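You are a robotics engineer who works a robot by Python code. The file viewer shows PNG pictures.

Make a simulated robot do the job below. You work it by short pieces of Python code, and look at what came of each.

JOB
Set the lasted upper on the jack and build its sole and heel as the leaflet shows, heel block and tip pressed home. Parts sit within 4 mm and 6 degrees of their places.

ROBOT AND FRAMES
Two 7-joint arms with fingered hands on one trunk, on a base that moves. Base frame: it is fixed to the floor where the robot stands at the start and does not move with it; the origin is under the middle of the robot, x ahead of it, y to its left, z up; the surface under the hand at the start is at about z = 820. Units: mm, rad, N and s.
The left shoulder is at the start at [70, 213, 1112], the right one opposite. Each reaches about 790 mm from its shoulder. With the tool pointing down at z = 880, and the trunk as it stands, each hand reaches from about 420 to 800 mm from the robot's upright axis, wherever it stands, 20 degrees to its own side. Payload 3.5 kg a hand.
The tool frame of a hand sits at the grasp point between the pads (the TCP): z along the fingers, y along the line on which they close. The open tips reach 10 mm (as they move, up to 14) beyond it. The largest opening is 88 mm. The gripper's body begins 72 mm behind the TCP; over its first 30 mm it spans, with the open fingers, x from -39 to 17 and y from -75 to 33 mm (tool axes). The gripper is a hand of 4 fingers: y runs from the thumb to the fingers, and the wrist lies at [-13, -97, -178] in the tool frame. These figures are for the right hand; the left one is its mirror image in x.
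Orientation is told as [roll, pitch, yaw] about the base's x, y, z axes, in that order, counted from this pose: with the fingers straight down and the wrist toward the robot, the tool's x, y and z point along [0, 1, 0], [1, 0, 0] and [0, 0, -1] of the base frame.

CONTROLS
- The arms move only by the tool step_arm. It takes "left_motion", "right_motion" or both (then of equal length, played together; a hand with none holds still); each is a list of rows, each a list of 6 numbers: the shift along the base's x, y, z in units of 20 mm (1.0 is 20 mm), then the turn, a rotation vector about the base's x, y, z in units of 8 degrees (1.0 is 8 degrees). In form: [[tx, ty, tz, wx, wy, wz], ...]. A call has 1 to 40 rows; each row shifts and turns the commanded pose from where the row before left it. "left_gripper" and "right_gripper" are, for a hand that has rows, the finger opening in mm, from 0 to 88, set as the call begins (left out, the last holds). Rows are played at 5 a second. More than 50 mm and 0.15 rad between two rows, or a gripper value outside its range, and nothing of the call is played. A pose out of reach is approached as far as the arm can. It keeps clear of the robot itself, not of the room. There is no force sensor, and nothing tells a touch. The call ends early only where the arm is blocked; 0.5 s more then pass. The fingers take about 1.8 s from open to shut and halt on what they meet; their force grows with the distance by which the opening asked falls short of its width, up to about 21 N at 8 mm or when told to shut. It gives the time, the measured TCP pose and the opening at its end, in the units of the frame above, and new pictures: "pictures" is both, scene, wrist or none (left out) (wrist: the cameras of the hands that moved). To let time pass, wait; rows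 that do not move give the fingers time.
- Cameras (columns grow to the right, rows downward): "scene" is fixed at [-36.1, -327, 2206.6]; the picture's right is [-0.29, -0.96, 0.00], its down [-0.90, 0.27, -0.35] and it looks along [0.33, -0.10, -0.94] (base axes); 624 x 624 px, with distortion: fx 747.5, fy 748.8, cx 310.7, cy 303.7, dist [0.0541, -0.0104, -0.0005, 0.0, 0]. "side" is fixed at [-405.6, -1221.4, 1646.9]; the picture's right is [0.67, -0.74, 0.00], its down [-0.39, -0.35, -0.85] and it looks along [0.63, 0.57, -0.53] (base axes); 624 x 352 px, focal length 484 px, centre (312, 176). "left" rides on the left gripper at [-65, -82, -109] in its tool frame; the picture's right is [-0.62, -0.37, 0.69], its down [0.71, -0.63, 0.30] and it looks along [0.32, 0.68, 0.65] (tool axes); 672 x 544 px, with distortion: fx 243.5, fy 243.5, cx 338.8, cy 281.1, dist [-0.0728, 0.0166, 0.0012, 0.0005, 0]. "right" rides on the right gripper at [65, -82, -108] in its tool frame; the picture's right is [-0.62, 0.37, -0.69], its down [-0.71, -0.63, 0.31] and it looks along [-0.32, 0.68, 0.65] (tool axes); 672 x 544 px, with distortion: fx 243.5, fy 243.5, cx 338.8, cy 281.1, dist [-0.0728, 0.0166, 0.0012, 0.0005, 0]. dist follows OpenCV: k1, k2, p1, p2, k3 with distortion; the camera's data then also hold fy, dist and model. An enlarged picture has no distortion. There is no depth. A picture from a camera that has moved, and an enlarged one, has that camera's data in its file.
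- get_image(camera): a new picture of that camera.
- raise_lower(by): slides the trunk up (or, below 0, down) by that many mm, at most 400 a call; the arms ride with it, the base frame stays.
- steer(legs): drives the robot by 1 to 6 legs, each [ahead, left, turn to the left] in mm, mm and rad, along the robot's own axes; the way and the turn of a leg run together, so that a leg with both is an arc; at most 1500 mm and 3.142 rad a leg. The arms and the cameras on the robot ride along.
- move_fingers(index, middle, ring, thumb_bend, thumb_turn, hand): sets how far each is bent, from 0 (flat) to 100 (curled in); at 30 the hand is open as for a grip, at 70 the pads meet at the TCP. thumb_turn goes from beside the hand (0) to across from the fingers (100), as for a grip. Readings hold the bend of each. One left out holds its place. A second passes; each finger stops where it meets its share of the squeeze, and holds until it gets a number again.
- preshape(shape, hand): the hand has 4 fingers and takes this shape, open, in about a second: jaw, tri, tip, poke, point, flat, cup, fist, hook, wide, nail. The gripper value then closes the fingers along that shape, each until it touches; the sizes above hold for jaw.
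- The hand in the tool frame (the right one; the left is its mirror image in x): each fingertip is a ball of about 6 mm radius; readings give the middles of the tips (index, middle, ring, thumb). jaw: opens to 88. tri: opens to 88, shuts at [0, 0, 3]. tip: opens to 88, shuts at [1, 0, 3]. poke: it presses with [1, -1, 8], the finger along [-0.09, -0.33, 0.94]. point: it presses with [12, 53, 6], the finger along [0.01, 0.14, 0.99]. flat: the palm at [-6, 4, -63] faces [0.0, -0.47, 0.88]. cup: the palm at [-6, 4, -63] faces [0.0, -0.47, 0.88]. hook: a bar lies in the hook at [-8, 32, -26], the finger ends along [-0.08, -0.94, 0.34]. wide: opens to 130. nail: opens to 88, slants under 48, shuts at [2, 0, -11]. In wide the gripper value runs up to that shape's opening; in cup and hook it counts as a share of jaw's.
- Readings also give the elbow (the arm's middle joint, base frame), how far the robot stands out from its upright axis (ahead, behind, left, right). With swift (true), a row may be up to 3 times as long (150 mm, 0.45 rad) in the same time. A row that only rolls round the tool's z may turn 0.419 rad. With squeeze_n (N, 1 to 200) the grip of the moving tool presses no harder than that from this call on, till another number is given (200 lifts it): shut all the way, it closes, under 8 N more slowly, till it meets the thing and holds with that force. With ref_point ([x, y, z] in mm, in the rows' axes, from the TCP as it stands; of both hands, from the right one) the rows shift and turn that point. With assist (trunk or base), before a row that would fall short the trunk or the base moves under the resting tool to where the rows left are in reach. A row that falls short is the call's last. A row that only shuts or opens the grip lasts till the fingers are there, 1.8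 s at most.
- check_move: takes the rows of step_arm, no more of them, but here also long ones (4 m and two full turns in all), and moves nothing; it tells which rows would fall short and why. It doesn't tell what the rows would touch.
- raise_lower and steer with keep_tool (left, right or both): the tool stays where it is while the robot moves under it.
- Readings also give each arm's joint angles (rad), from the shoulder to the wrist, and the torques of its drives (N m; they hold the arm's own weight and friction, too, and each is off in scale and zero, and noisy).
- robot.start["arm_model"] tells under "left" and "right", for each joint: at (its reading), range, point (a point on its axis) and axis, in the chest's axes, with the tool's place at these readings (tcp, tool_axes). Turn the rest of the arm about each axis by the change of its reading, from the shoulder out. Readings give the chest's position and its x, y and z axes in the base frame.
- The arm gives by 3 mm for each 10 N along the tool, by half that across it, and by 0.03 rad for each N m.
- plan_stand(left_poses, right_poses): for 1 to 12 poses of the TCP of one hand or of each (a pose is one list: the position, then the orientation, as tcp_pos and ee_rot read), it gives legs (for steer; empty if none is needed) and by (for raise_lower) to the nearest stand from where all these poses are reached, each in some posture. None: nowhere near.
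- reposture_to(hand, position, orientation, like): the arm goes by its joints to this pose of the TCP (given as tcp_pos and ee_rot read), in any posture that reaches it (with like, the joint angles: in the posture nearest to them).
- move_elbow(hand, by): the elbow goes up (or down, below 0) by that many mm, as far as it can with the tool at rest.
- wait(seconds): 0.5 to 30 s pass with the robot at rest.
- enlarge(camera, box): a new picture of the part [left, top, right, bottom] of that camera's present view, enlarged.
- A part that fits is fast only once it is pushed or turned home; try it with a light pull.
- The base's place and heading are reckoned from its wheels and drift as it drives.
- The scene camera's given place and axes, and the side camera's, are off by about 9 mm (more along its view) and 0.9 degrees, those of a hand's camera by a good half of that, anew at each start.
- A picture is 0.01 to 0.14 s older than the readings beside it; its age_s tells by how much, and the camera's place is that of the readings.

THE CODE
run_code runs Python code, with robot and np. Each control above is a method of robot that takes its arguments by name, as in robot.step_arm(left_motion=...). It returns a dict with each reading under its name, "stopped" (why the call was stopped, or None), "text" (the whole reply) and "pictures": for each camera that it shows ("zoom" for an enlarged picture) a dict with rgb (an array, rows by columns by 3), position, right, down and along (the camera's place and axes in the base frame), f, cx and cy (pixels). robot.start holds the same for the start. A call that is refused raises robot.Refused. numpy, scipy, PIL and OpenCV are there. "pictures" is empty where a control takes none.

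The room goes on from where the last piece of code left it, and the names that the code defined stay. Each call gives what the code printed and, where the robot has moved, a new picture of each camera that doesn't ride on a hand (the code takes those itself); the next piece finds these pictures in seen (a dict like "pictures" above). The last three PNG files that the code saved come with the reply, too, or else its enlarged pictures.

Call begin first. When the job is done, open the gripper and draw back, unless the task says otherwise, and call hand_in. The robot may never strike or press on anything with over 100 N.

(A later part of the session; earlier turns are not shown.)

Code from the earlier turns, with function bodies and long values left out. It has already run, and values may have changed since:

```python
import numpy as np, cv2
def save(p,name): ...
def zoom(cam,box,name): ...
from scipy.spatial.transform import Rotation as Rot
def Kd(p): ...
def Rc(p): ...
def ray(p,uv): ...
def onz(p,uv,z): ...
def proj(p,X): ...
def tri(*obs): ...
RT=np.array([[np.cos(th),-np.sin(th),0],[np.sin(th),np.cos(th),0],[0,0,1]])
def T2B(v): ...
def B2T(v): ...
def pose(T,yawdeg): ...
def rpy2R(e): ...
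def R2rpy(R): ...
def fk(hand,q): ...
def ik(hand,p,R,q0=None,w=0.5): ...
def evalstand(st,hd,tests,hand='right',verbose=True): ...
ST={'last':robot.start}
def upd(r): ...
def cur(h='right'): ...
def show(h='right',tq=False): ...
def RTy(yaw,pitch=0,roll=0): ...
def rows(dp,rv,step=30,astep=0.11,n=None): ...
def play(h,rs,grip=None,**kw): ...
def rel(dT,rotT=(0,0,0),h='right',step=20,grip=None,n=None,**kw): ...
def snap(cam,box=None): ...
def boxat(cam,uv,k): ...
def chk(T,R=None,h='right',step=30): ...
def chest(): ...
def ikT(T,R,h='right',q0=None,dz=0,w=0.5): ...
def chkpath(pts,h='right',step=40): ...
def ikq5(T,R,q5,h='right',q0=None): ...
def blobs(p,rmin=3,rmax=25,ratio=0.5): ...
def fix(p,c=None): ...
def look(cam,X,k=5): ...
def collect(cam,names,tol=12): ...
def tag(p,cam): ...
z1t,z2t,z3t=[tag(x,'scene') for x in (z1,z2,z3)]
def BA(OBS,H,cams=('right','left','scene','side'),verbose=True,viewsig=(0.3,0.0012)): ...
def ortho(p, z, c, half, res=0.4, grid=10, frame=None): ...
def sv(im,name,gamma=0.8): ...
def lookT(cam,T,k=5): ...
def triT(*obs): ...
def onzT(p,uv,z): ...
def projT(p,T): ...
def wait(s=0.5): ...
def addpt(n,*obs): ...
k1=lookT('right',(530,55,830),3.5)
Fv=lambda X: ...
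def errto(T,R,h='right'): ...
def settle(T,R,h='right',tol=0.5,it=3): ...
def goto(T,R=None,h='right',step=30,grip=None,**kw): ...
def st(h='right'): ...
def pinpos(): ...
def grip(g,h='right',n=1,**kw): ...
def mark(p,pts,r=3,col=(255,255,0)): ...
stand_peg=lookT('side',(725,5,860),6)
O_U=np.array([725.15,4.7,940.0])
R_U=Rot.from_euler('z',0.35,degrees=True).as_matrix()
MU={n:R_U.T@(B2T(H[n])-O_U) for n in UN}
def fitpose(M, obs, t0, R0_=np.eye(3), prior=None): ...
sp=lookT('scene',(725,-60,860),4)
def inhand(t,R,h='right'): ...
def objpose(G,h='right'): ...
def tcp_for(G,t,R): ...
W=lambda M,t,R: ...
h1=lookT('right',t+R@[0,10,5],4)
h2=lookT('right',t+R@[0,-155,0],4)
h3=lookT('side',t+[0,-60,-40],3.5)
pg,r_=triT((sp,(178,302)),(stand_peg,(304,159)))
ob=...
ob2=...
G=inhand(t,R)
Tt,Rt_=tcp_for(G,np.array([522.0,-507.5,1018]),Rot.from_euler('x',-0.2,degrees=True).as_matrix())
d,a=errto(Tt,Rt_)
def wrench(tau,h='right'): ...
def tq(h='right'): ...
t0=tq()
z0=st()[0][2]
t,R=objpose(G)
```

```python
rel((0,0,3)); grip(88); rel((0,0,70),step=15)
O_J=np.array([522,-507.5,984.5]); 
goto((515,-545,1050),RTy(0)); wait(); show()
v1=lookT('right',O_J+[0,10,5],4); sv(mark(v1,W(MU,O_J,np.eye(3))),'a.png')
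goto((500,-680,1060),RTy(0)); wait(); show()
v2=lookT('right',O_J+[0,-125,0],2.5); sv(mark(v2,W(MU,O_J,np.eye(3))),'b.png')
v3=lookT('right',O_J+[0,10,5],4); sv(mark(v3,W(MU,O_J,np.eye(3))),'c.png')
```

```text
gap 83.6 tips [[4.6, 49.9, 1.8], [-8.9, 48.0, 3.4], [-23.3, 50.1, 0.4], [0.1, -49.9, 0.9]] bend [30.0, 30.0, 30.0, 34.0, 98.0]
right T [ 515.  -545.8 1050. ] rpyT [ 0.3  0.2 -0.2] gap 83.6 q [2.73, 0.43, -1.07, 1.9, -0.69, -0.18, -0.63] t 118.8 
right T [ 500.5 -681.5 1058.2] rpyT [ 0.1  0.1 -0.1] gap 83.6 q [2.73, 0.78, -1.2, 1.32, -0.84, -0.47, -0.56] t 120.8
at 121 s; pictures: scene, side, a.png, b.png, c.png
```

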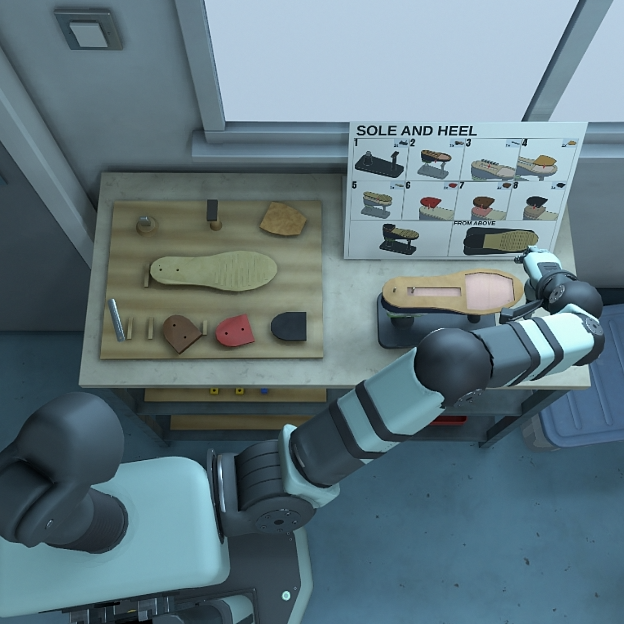

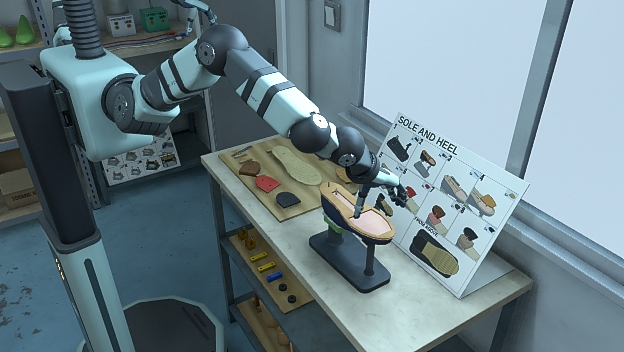

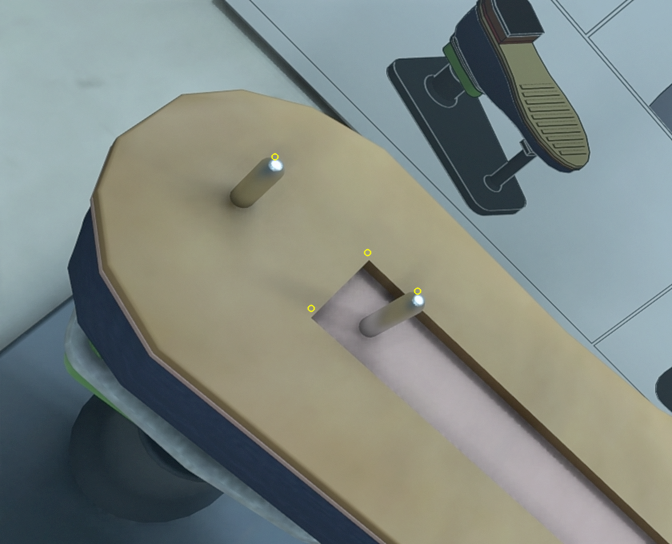

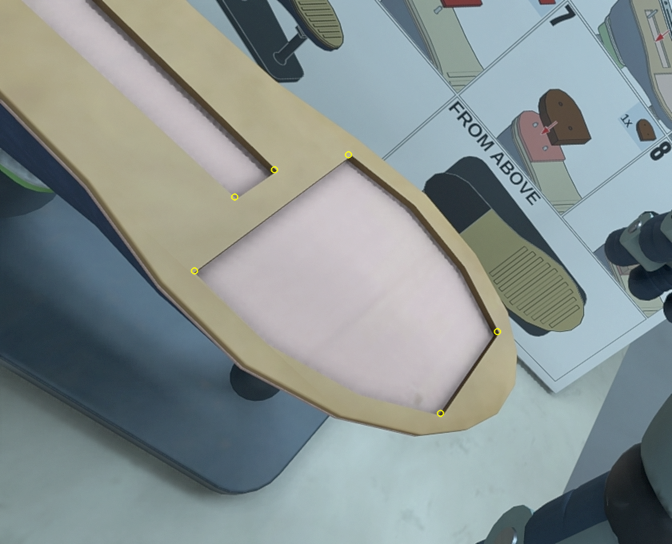

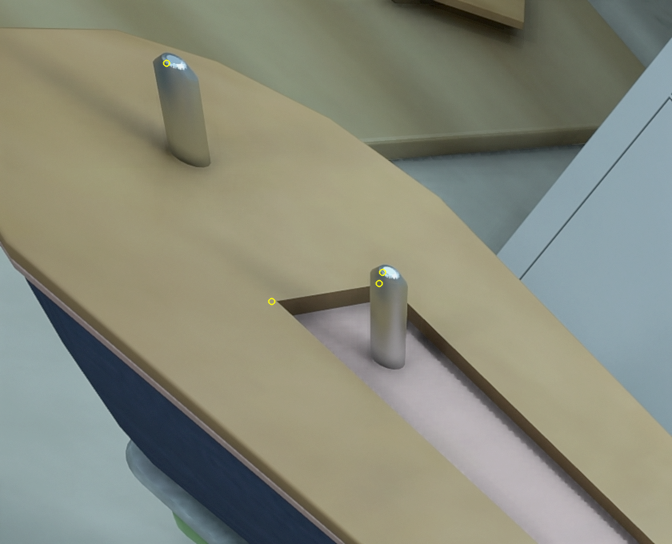

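```python
sj=lookT('scene',O_J+[0,0,0],6); sj2=lookT('scene',O_J+[0,-120,0],6); dj=lookT('side',O_J+[0,0,0],6)
sv(np.hstack([mark(sj,W(MU,O_J,np.eye(3)),2),mark(sj2,W(MU,O_J,np.eye(3)),2)]),'a.png')
goto((530,-420,1060),RTy(0))
goto((560,-280,1000),RTy(5))
r=upd(robot.preshape(shape='nail',hand='right')); print(r['right_fingertips'],r['right_finger_gap'],r['right_bend'])
for g in (60,45,35,24,13): grip(g)
p=st()[0]
a=lookT('side',p+[0,0,20],6); b=lookT('right',p,3)
sv(np.vstack([np.pad(a['rgb'],((0,0),(0,48),(0,0))),b['rgb']]),'b.png')
sv(np.hstack([ortho(fix(p_),832.6,(520,40),(65,40),0.2) for p_ in (k1,z1t)]),'c.png')
```

```text
[[1.8, 50.6, 2.2], [-7.3, -2.8, -35.0], [-21.5, -5.3, -41.8], [0.1, -49.9, 0.9]] 83.7 [30.0, 90.0, 92.0, 34.0, 97.0]
gap 59.4 tips [[0.2, 35.2, -4.2], [-6.3, -2.7, -38.5], [-21.6, -6.4, -47.7], [0.3, -36.1, -3.7]] bend [46.0, 93.0, 95.0, 38.0, 100.0]
gap 43.4 tips [[0.4, 27.9, -10.8], [-6.8, -2.6, -40.0], [-20.6, -6.1, -45.6], [0.2, -28.6, -10.8]] bend [57.0, 93.0, 95.0, 38.0, 100.0]
gap 34.8 tips [[1.0, 23.2, -11.5], [-6.9, -3.2, -39.3], [-20.6, -6.1, -45.6], [0.9, -24.1, -11.9]] bend [63.0, 93.0, 95.0, 43.0, 100.0]
gap 25.2 tips [[2.4, 19.8, -10.3], [-7.1, -2.3, -38.9], [-20.6, -6.1, -45.6], [0.6, -18.8, -11.9]] bend [70.0, 93.0, 95.0, 50.0, 100.0]
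gap 13.3 tips [[2.0, 12.8, -9.9], [-7.6, -2.7, -40.3], [-20.9, -6.8, -47.1], [1.5, -12.9, -11.2]] bend [72.0, 93.0, 95.0, 50.0, 100.0]
at 135 s; pictures: scene, side, a.png, b.png, c.png
```

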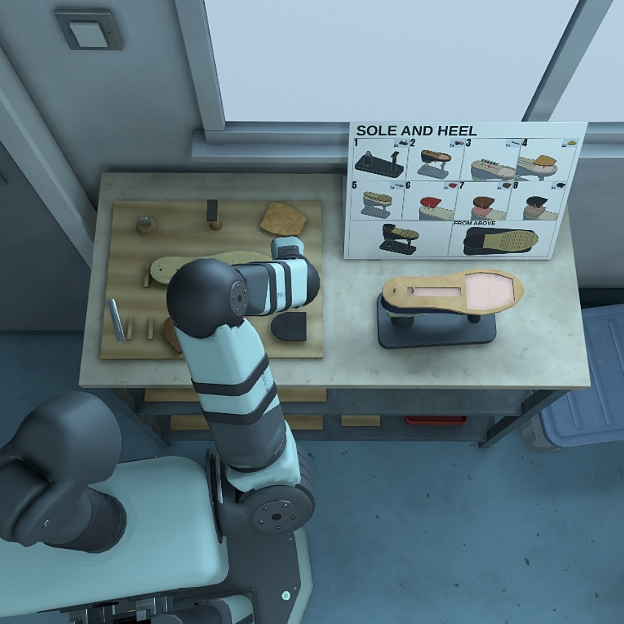

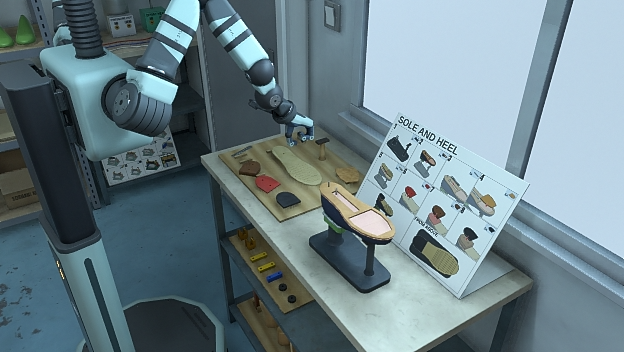

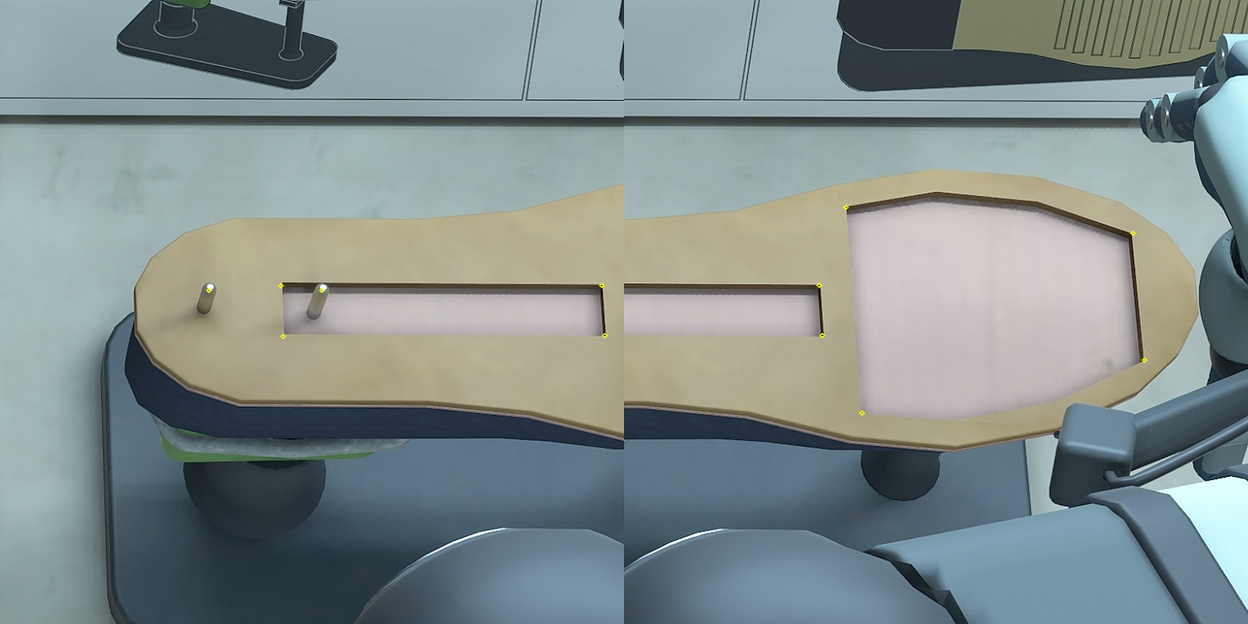

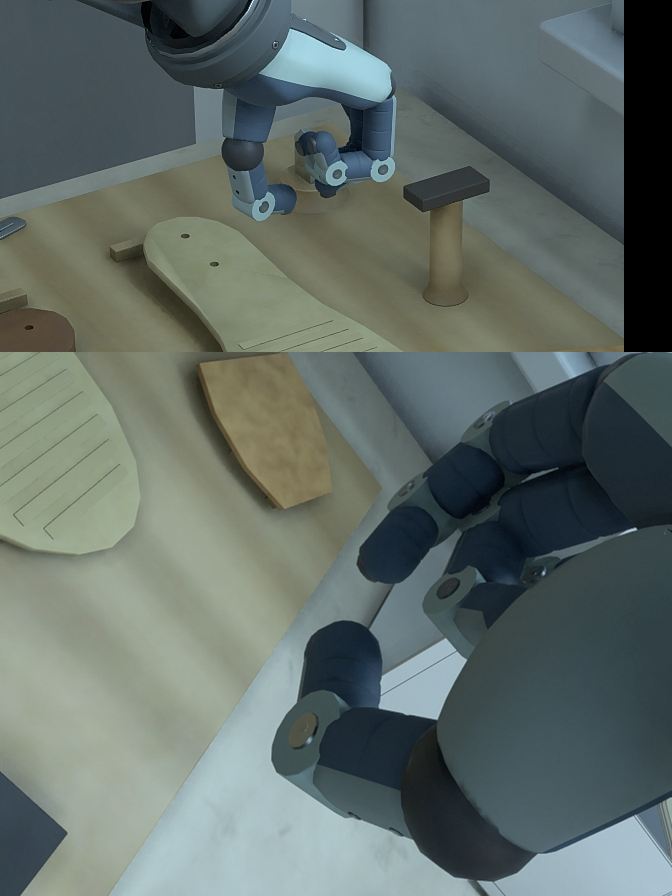

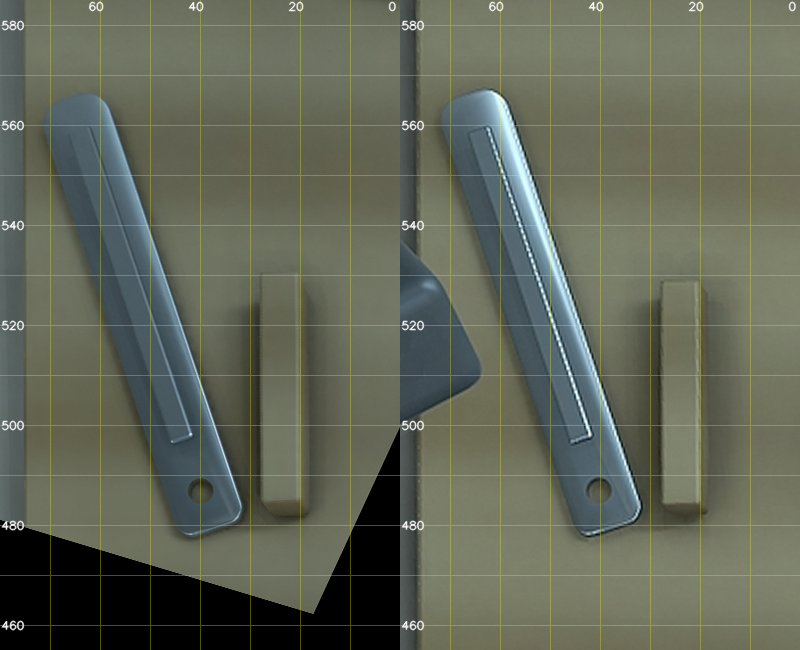

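```python
def elbow_out(T=(600,-300,1060),q5=0.4):
    goto(T,RTy(5))
    q,e,P=ikq5(T,RTy(5),q5)
    upd(robot.reposture_to(hand='right',position=T2B(T).tolist(),orientation=R2rpy(RTy(5)).tolist(),like=q.tolist())); show()
elbow_out()
grip(24)
goto((540,-130,1000),RTy(20))
goto((531,54,900),RTy(108.1)); wait(); show()
k2=lookT('right',(522,50,832),4); 
sv(k2,'a.png'); sv(ortho(fix(k2),832.6,(520,40),(65,40),0.2),'b.png')
```

```text
right T [ 601.3 -300.3 1059.6] rpyT [0.3 0.3 4.8] gap 13.3 q [2.77, 0.55, 0.1, 2.07, 0.4, 0.01, -0.39] t 139.3 
gap 22.9 tips [[2.5, 18.0, -9.5], [-7.6, -2.7, -40.3], [-20.9, -6.8, -47.1], [1.1, -18.8, -11.1]] bend [70.0, 93.0, 95.0, 50.0, 100.0]
right T [532.8  52.3 900.6] rpyT [ -0.1   0.1 108.5] gap 22.9 q [1.92, -0.06, 0.47, 1.37, -0.26, -0.54, -1.4] t 146.9
at 147 s; pictures: scene, side, a.png, b.png
```

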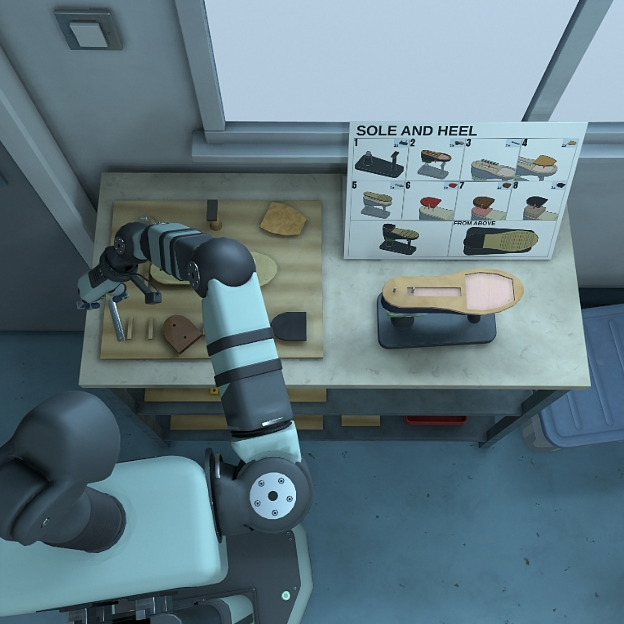

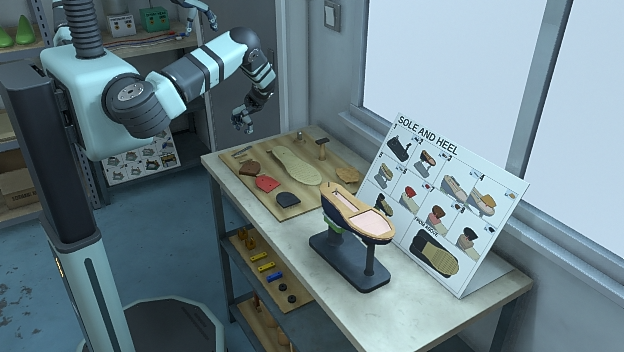

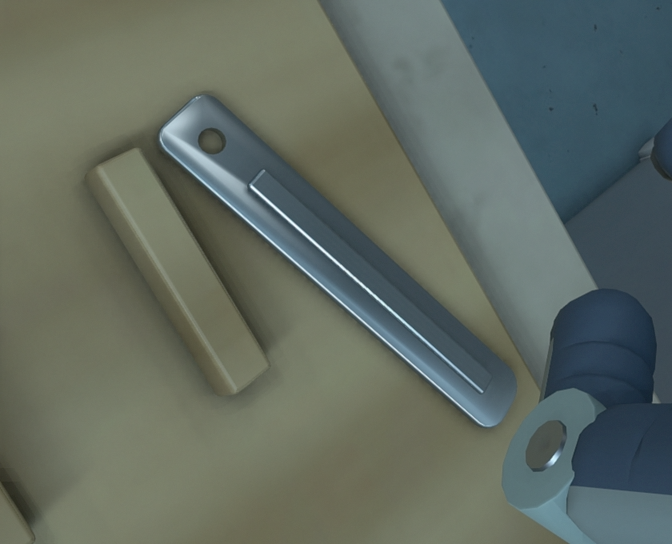

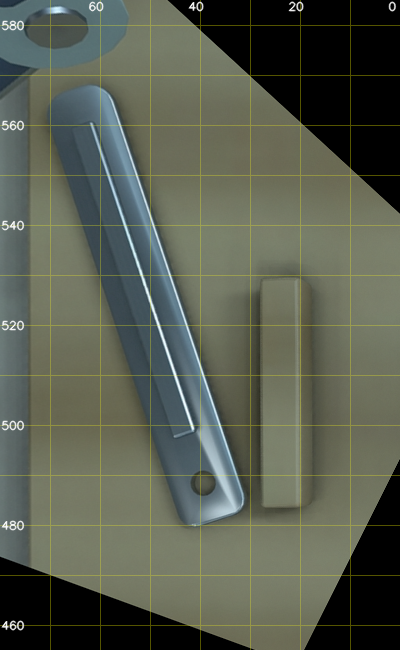

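```python
rel((0.9,2.3,-40),(0,0,-0.3),step=15); rel((0,0,-26),step=8); wait(); show(tq=True)
def tips(h='right'):
    p,R=cur(h); return np.array([B2T(p+R@np.array(t)) for t in ST['last'][h+'_fingertips']])
print(tips())
k3=lookT('right',(515,50,832),3); sv(mark(k3,tips()[[0,3]]),'a.png'); sv(ortho(fix(k3),832.6,(520,40),(65,40),0.2),'b.png')
sv(lookT('side',(530,50,840),6),'c.png')
```

```text
right T [533.3  55.1 833.6] rpyT [ -0.1   0.3 108. ] gap 22.9 q [1.74, -0.1, 0.43, 1.23, -0.27, -0.51, -1.44] t 149.6 tq [16.59, 1.05, 2.45, -2.91, -0.73, -0.04, -0.01]
[[525.3  71.5 843. ]
 [541.2  55.1 873.9]
 [555.1  55.4 880.8]
 [538.   37.  844.8]]
at 150 s; pictures: scene, side, a.png, b.png, c.png
```

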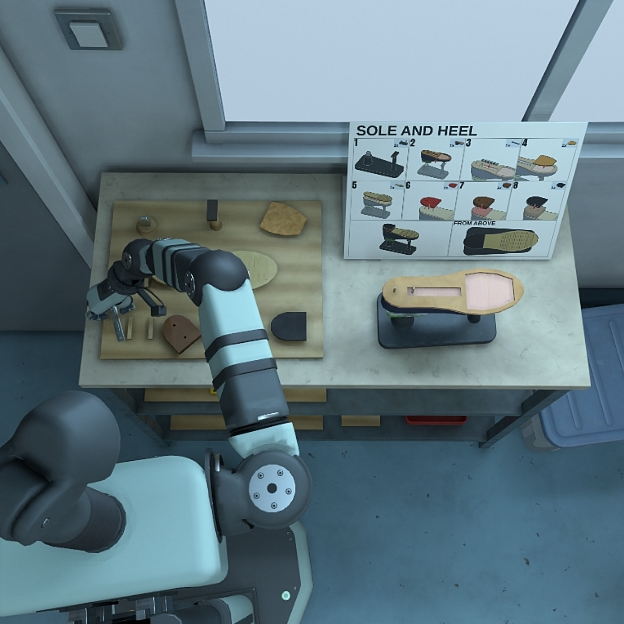

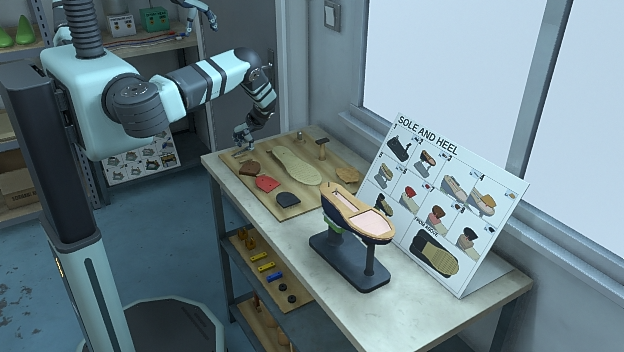

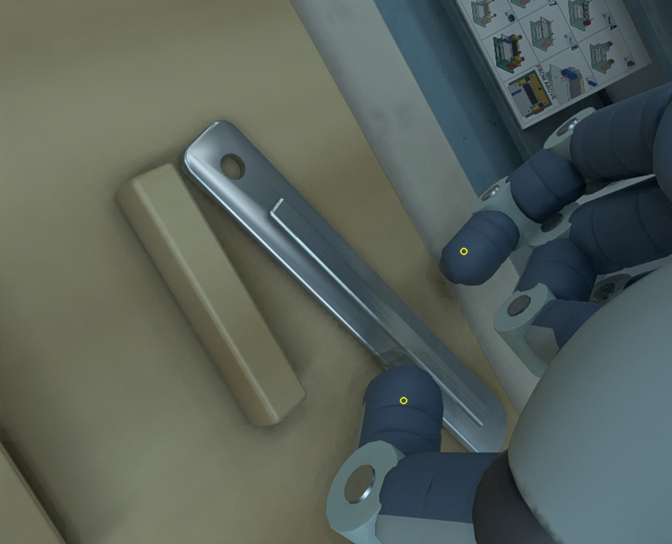

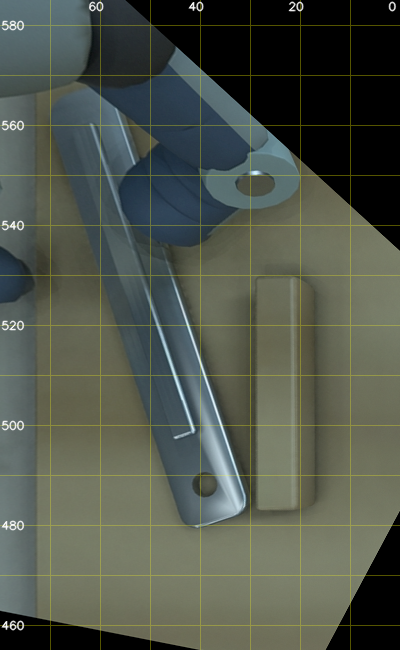

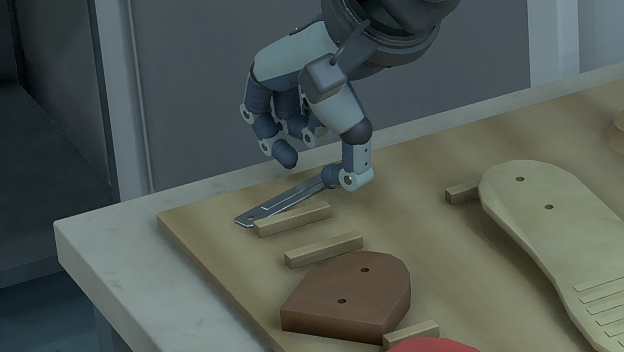

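```python
def down(total,stepmm=1.0,Fmax=4,h='right',dirT=(0,0,-1),base=None,verbose=True):
    t0=tq(h) if base is None else base; z0=st(h)[0].copy(); n=int(round(total/stepmm)); dirT=np.array(dirT,float)
    for i in range(n):
        rel(dirT*stepmm,h=h,step=2); F=wrench(tq(h)-t0,h)
        if verbose: print(i,st(h)[0],'exp',(z0+dirT*stepmm*(i+1))[2].round(1),'F',F)
        if -F@dirT>Fmax: return i+1
    return None
rel((0.2,-0.7,-2),step=1); rel((0,0,-2),step=1)
down(9,1.0,4); print(tips())
k4=lookT('right',(515,50,832),3); sv(mark(k4,tips()[[0,3]]),'a.png')
```

```text
0 [533.3  55.4 829. ] exp 828.2 F [ 0.   0.8 -0.6]
1 [533.5  54.9 828.9] exp 827.2 F [ 0.2  0.5 -0.3]
2 [535.6  54.1 826.3] exp 826.2 F [ 0.5  0.3 -0. ]
3 [533.8  54.1 825.9] exp 825.2 F [ 0.1 -0.5  1.2]
4 [534.1  55.  824.5] exp 824.2 F [0.1 0.2 0.8]
5 [534.   55.1 824.4] exp 823.2 F [0.4 0.4 1. ]
6 [533.8  54.2 824.5] exp 822.2 F [ 0.3 -0.1  3.3]
7 [533.5  55.7 824.2] exp 821.2 F [-0.5 -0.1  5.1]
[[527.1  71.3 835.9]
 [541.5  55.4 864.5]
 [555.4  55.6 871.3]
 [536.9  38.7 835.9]]
at 155 s; pictures: scene, side, a.png
```

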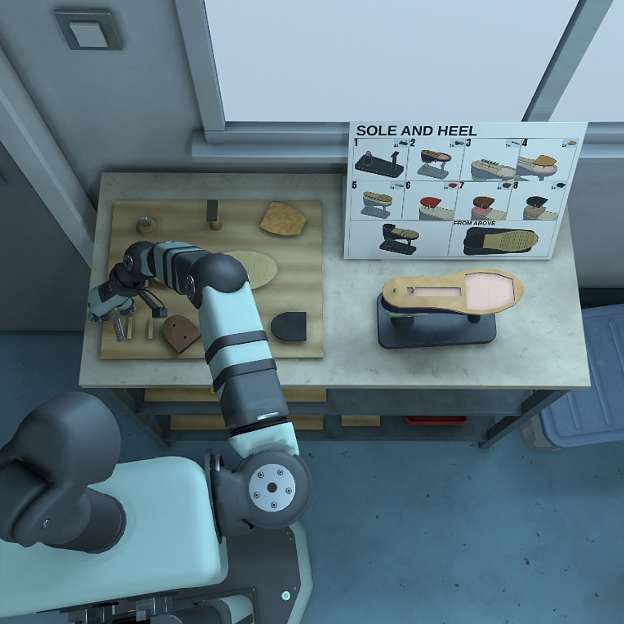

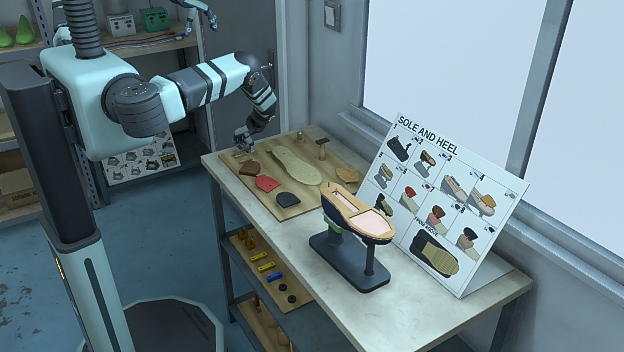

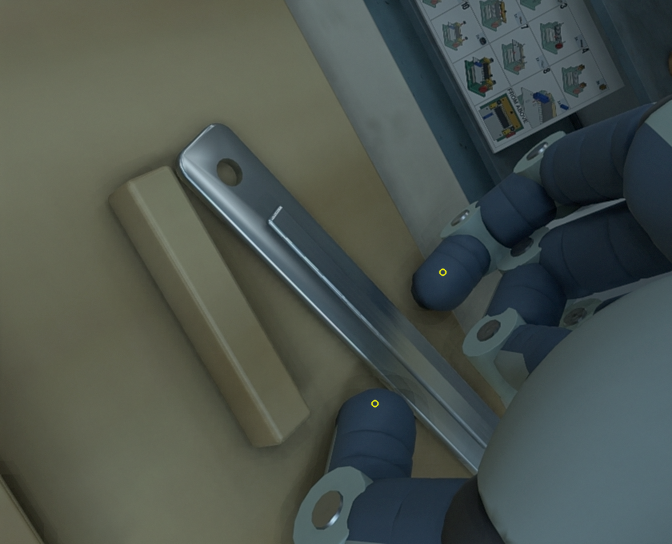

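```python
rel((0,0,1.0))
grip(0,squeeze_n=5); show(tq=True); print(tips())
k5=lookT('right',(515,50,832),3); sv(mark(k5,tips()[[0,3]]),'a.png')
rel((0,0,16),step=8); wait(); show(tq=True); print(ST['last']['right_fingertips'])
k6=lookT('right',(515,50,845),3); sv(mark(k6,tips()[[0,3]]),'b.png')
sv(lookT('side',(530,50,840),6),'c.png')
```

```text
gap 10.7 tips [[2.7, 9.2, -10.7], [-7.1, -3.0, -40.5], [-21.3, -6.0, -47.7], [1.5, -13.9, -11.6]] bend [74.0, 94.0, 96.0, 50.0, 100.0]
right T [535.   56.6 824.7] rpyT [  0.    0.1 107.9] gap 10.7 q [1.71, -0.11, 0.42, 1.2, -0.28, -0.51, -1.44] t 156.4 tq [14.64, 1.07, 1.24, -2.57, -0.23, -0.07, -0.07]
[[529.6  64.5 835.4]
 [542.7  56.  865.2]
 [557.1  57.5 872.4]
 [537.9  42.9 836.3]]
right T [533.4  54.9 838.7] rpyT [ -0.    0.2 108. ] gap 8.4 q [1.76, -0.1, 0.43, 1.24, -0.28, -0.51, -1.43] t 157.8 tq [16.13, 0.96, 2.42, -3.18, -0.78, -0.04, -0.03]
[[3.2, 9.2, -10.5], [-7.4, -3.4, -48.5], [-22.2, -3.9, -53.5], [2.8, -12.5, -10.7]]
at 158 s; pictures: scene, side, a.png, b.png, c.png
```

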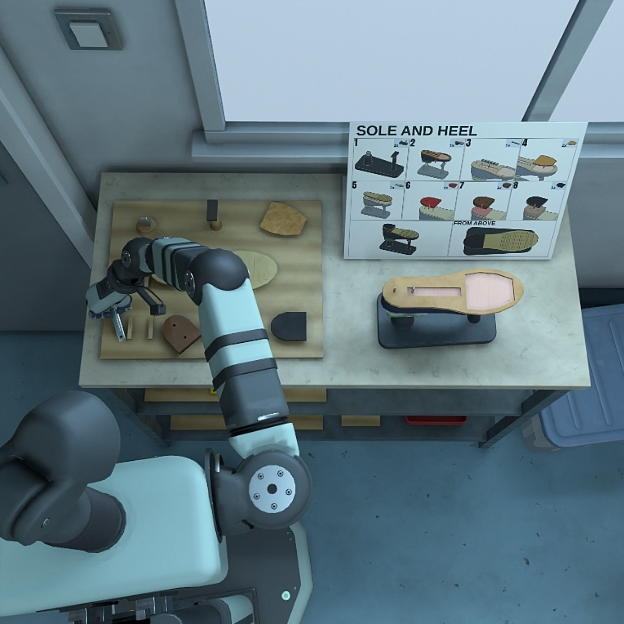

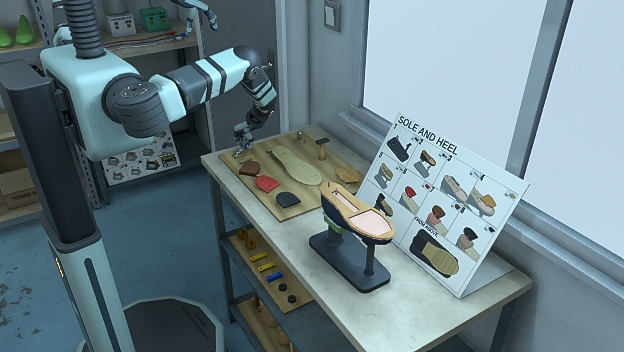

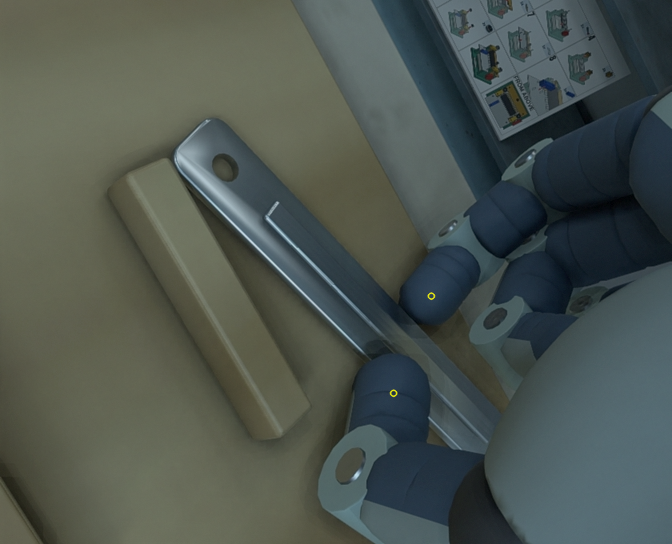

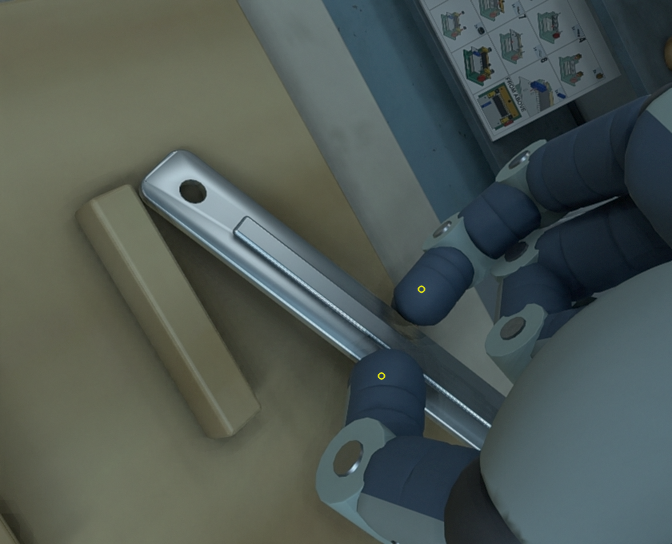

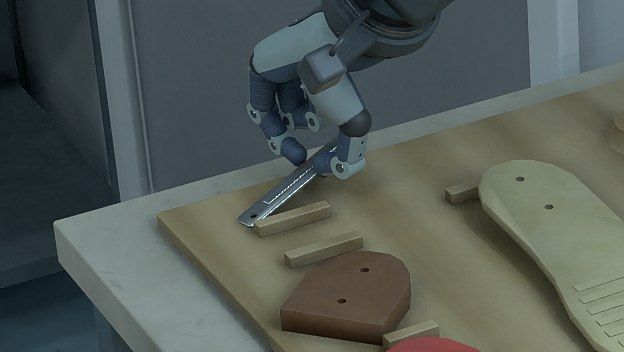

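```python
rel((24,-1,-6),step=5); rel((0,0,-6),step=2)
down(5,1.0,2.5)
grip(24); rel((0,0,10),step=5); wait(); show()
k7=lookT('right',(540,50,832),2.6); sv(mark(k7,tips()[[0,3]]),'a.png'); sv(ortho(fix(k7),832.6,(545,45),(60,40),0.2),'b.png')
```

```text
0 [558.8  53.4 827.2] exp 827.2 F [-0.8 -0.2  1.5]
1 [558.8  53.4 827. ] exp 826.2 F [-0.7  0.2  4.3]
gap 24.2 tips [[1.6, 18.2, -9.7], [-6.7, -3.4, -40.1], [-21.2, -6.5, -46.8], [1.7, -19.6, -10.3]] bend [70.0, 93.0, 95.0, 50.0, 100.0]
right T [557.2  51.  835. ] rpyT [ -0.    0.2 108. ] gap 23.7 q [1.69, -0.1, 0.42, 1.09, -0.29, -0.6, -1.43] t 164.4
at 164 s; pictures: scene, side, a.png, b.png
```

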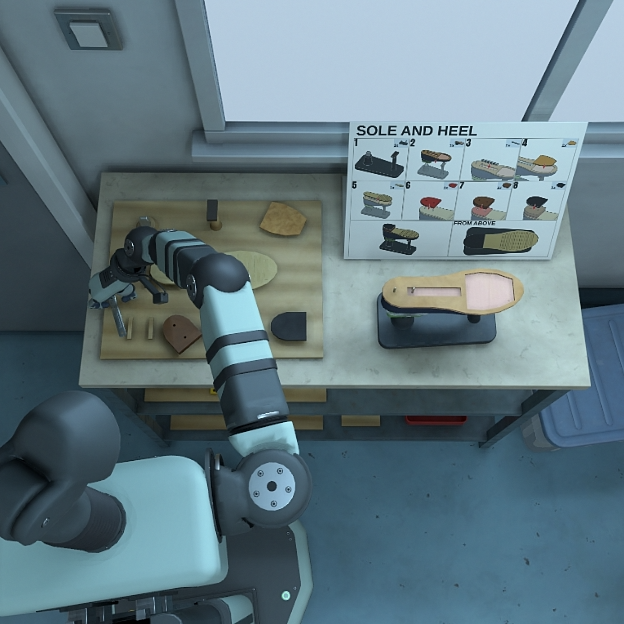

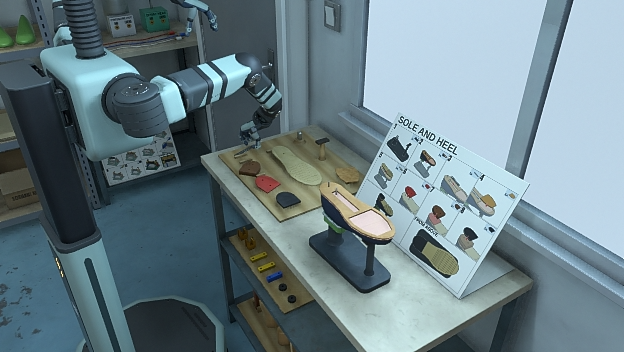

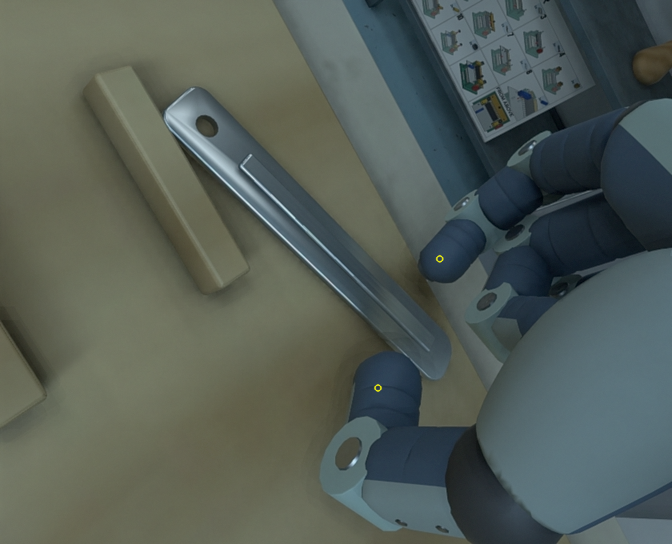

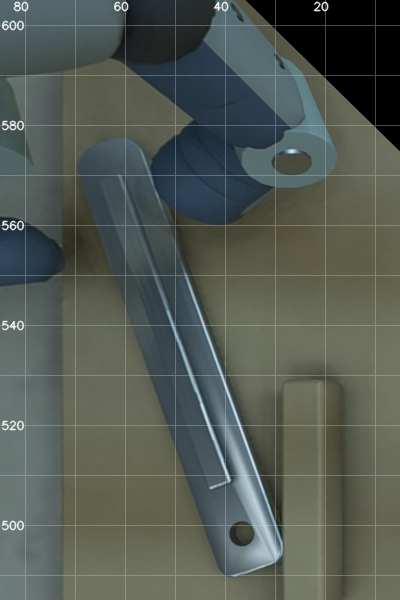

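```python
rel((0,0,2)); rel((-20.2,-0.6,0),(0,0,-0.2),step=8); rel((0,0,-8),step=3); wait(); show(); print(tips())
rel((0,0,-1))
down(7,1.0,2.5)
grip(0,squeeze_n=5); show(tq=True); print(tips())
k5=lookT('right',(525,48,832),3); sv(mark(k5,tips()[[0,3]]),'a.png')
rel((0,0,4),step=4); grip(0,squeeze_n=8)
rel((0,0,12),step=6); wait(); show(tq=True); print(ST['last']['right_fingertips'])
k6=lookT('right',(525,48,845),3); sv(mark(k6,tips()[[0,3]]),'b.png')
sv(lookT('side',(530,50,840),6),'c.png')
```

```text
right T [538.8  51.2 829.5] rpyT [ -0.    0.2 108. ] gap 23.7 q [1.72, -0.09, 0.44, 1.21, -0.25, -0.52, -1.46] t 167.1 
[[531.7  68.  839.1]
 [546.2  50.2 869.6]
 [561.   51.7 876.3]
 [543.3  32.  839.9]]
0 [538.6  51.4 826.6] exp 826.3 F [ 0.4  0.4 -0.5]
1 [537.9  51.6 825.2] exp 825.3 F [ 0.3  0.2 -0.4]
2 [538.7  52.3 824.3] exp 824.3 F [0.3 0.1 1. ]
3 [538.8  52.7 823.8] exp 823.3 F [0.1 0.4 2.5]
gap 9.6 tips [[3.4, 9.5, -11.7], [-8.0, -3.2, -43.3], [-20.7, -6.2, -49.4], [1.9, -13.2, -11.2]] bend [74.0, 95.0, 97.0, 50.0, 100.0]
right T [538.4  53.  823.8] rpyT [  0.    0.1 108. ] gap 9.6 q [1.7, -0.09, 0.44, 1.19, -0.25, -0.52, -1.46] t 170.8 tq [15.19, 0.97, 1.27, -2.02, -0.2, -0.05, 0.01]
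[[532.2  61.  835.5]
 [547.   52.5 867.1]
 [560.   53.6 873.2]
 [540.7  39.9 835. ]]
gap 6.9 tips [[2.5, 8.3, -10.1], [-7.2, -1.9, -50.4], [-21.2, -3.5, -54.9], [1.7, -12.9, -10.9]] bend [74.0, 100.0, 100.0, 50.0, 100.0]
right T [537.5  51.7 839.1] rpyT [ -0.    0.2 108. ] gap 6.9 q [1.75, -0.08, 0.45, 1.23, -0.26, -0.52, -1.45] t 173.7 tq [16.0, 0.89, 2.67, -3.19, -0.74, -0.04, 0.02]
[[2.5, 8.3, -10.1], [-7.2, -1.9, -50.4], [-21.2, -3.5, -54.9], [1.7, -12.9, -10.9]]
at 174 s; pictures: scene, side, a.png, b.png, c.png
```

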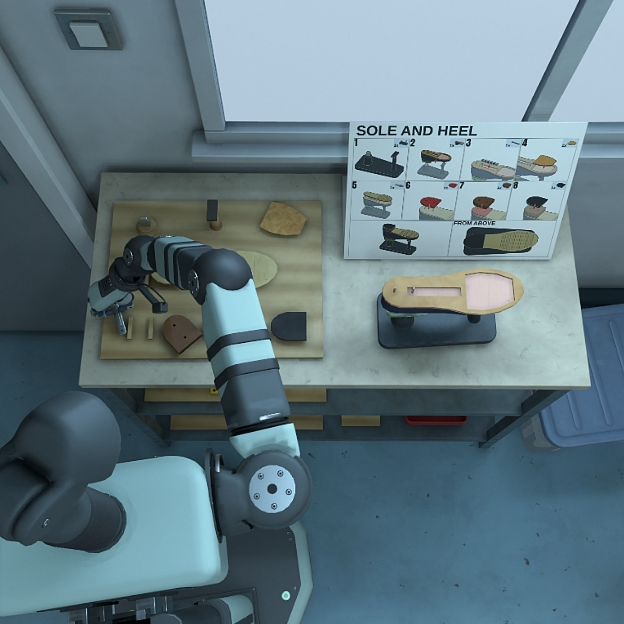

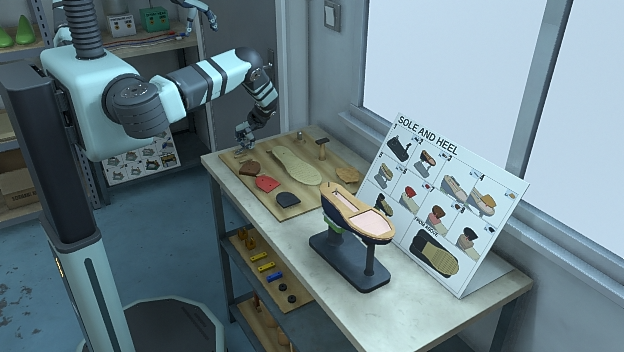

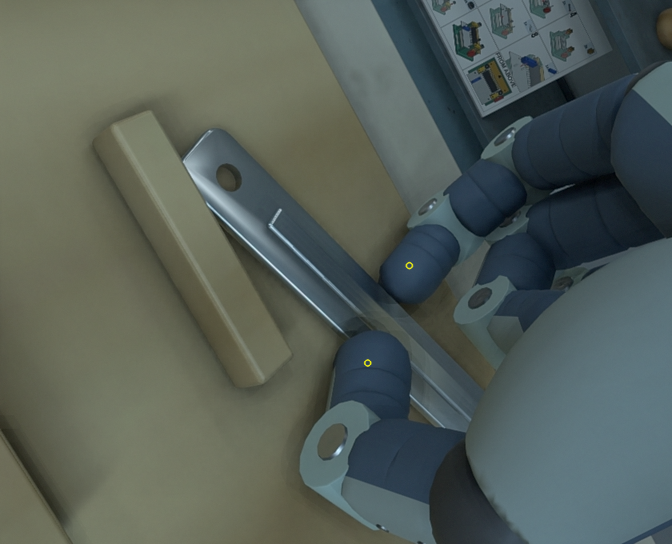

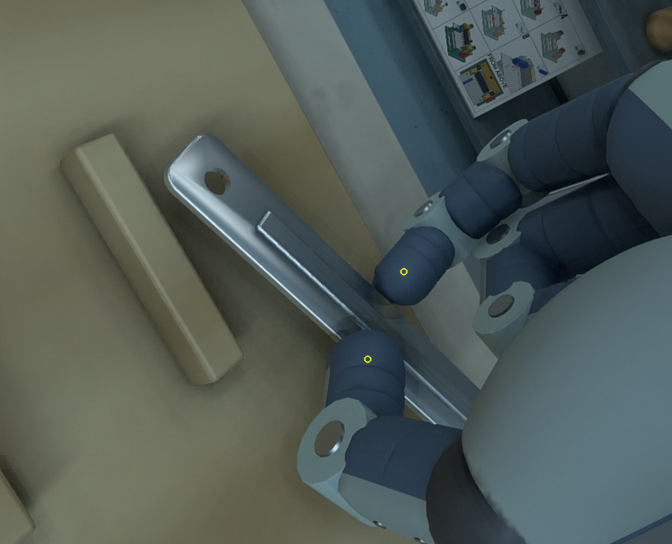

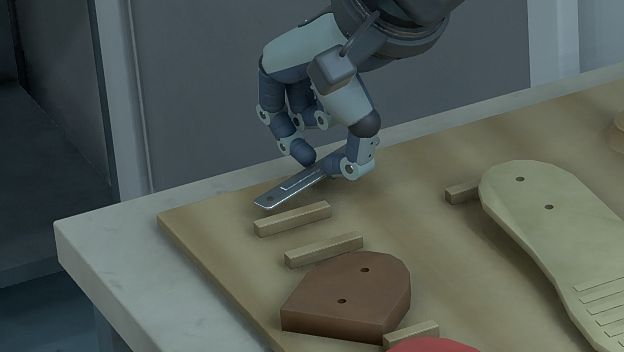

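```python
SB=boxat('right',projT(snap('right'),(525,48,845))[0],3)
a=fix(snap('right',SB)); wait(3); b=fix(snap('right',SB))
sv(np.dstack([a['rgb'][...,1],b['rgb'][...,1],b['rgb'][...,1]]),'a.png')
rel((0,0,30),step=8); wait(); c=fix(snap('right',SB)); sv(c,'b.png'); show()
d_=lookT('side',st()[0],6); e_=lookT('scene',st()[0],6); sv(np.vstack([d_['rgb'],e_['rgb']]),'c.png')
```

```text
right T [539.3  52.3 868.8] rpyT [ -0.    0.2 108. ] gap 6.9 q [1.84, -0.07, 0.46, 1.3, -0.25, -0.54, -1.42] t 178.4
at 178 s; pictures: scene, side, a.png, b.png, c.png
```

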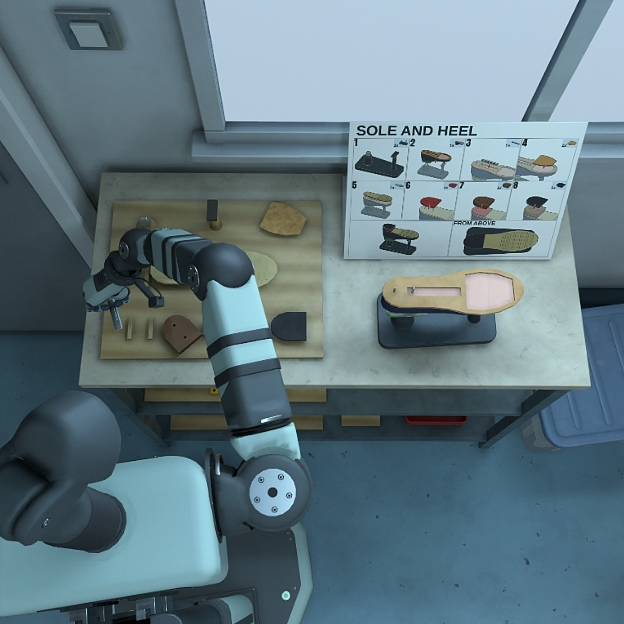

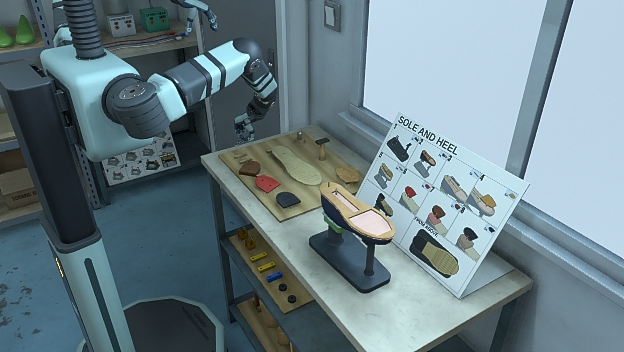

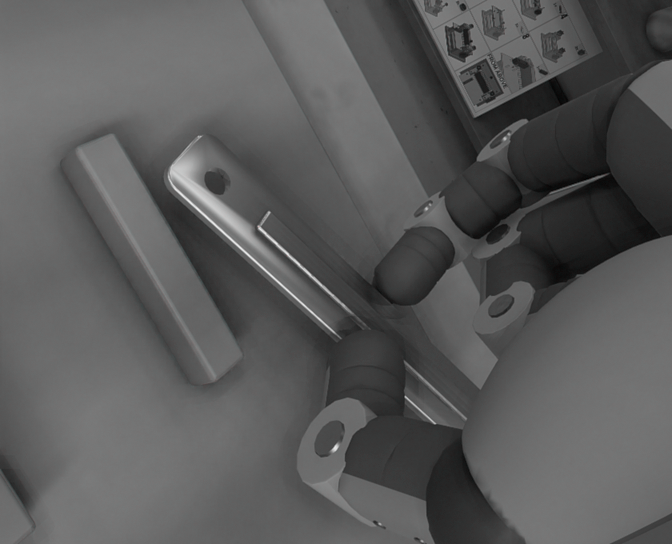

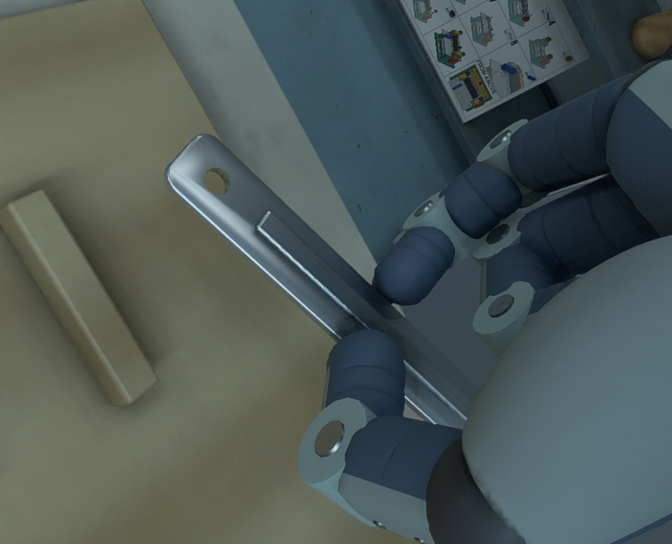

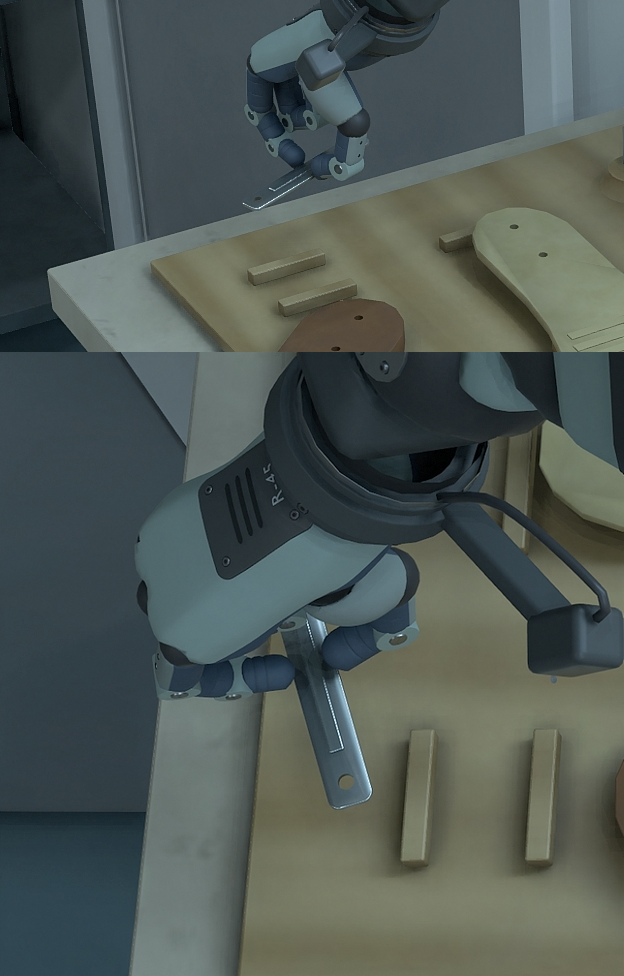

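```python
def totool(X,h='right'):
    p,R=cur(h); return R.T@(T2B(X)-p)
def fromtool(x,h='right'):
    p,R=cur(h); return B2T(p+R@np.array(x,float))
X,r_=triT((c,(217,181)),(e_,(346,430)),(d_,(257,201))); print(X,r_,totool(X))
X,r_=triT((c,(264,221)),(e_,(336,399))); print(X,r_,totool(X))
chkpath([((540,20,920),RTy(80)),((540,-130,980),RTy(20)),((530,-380,1040),RTy(0)),((522,-548,1030),RTy(0))],step=50)
def slow(T,R,step=15,astep=0.06,h='right'):
    p,Rn=cur(h); r=play(h,rows(T2B(T)-p,Rot.from_matrix(R@Rn.T).as_rotvec(),step,astep))
    ex=[l for l in r['text'].split('\n') if 'reach' in l or 'block' in l or 'short' in l]
    if ex or r.get('stopped'): raise RuntimeError(str(ex))
slow((540,20,920),RTy(80)); slow((540,-130,960),RTy(20)); slow((530,-380,1030),RTy(0)); slow((522,-548,1020),RTy(0)); wait(); show()
c2=fix(snap('right',SB)); sv(c2,'a.png')
sv(lookT('side',(522,-530,1000),6),'b.png')
```

```text
[498.1  37.2 871.2] [0.7, 0.2, 0.9] [43.9 -1.6 -2.4]
[508.9  41.2 871.3] [0.4, 0.4] [32.4 -1.1 -2.5]
[3, 9, 15, 19] every row is in reach
right T [ 519.2 -547.1 1020. ] rpyT [-0.1 -0.1  0. ] gap 6.9 q [2.7, 0.51, -1.0, 1.9, -0.62, -0.12, -0.69] t 192.6
at 193 s; pictures: scene, side, a.png, b.png
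```

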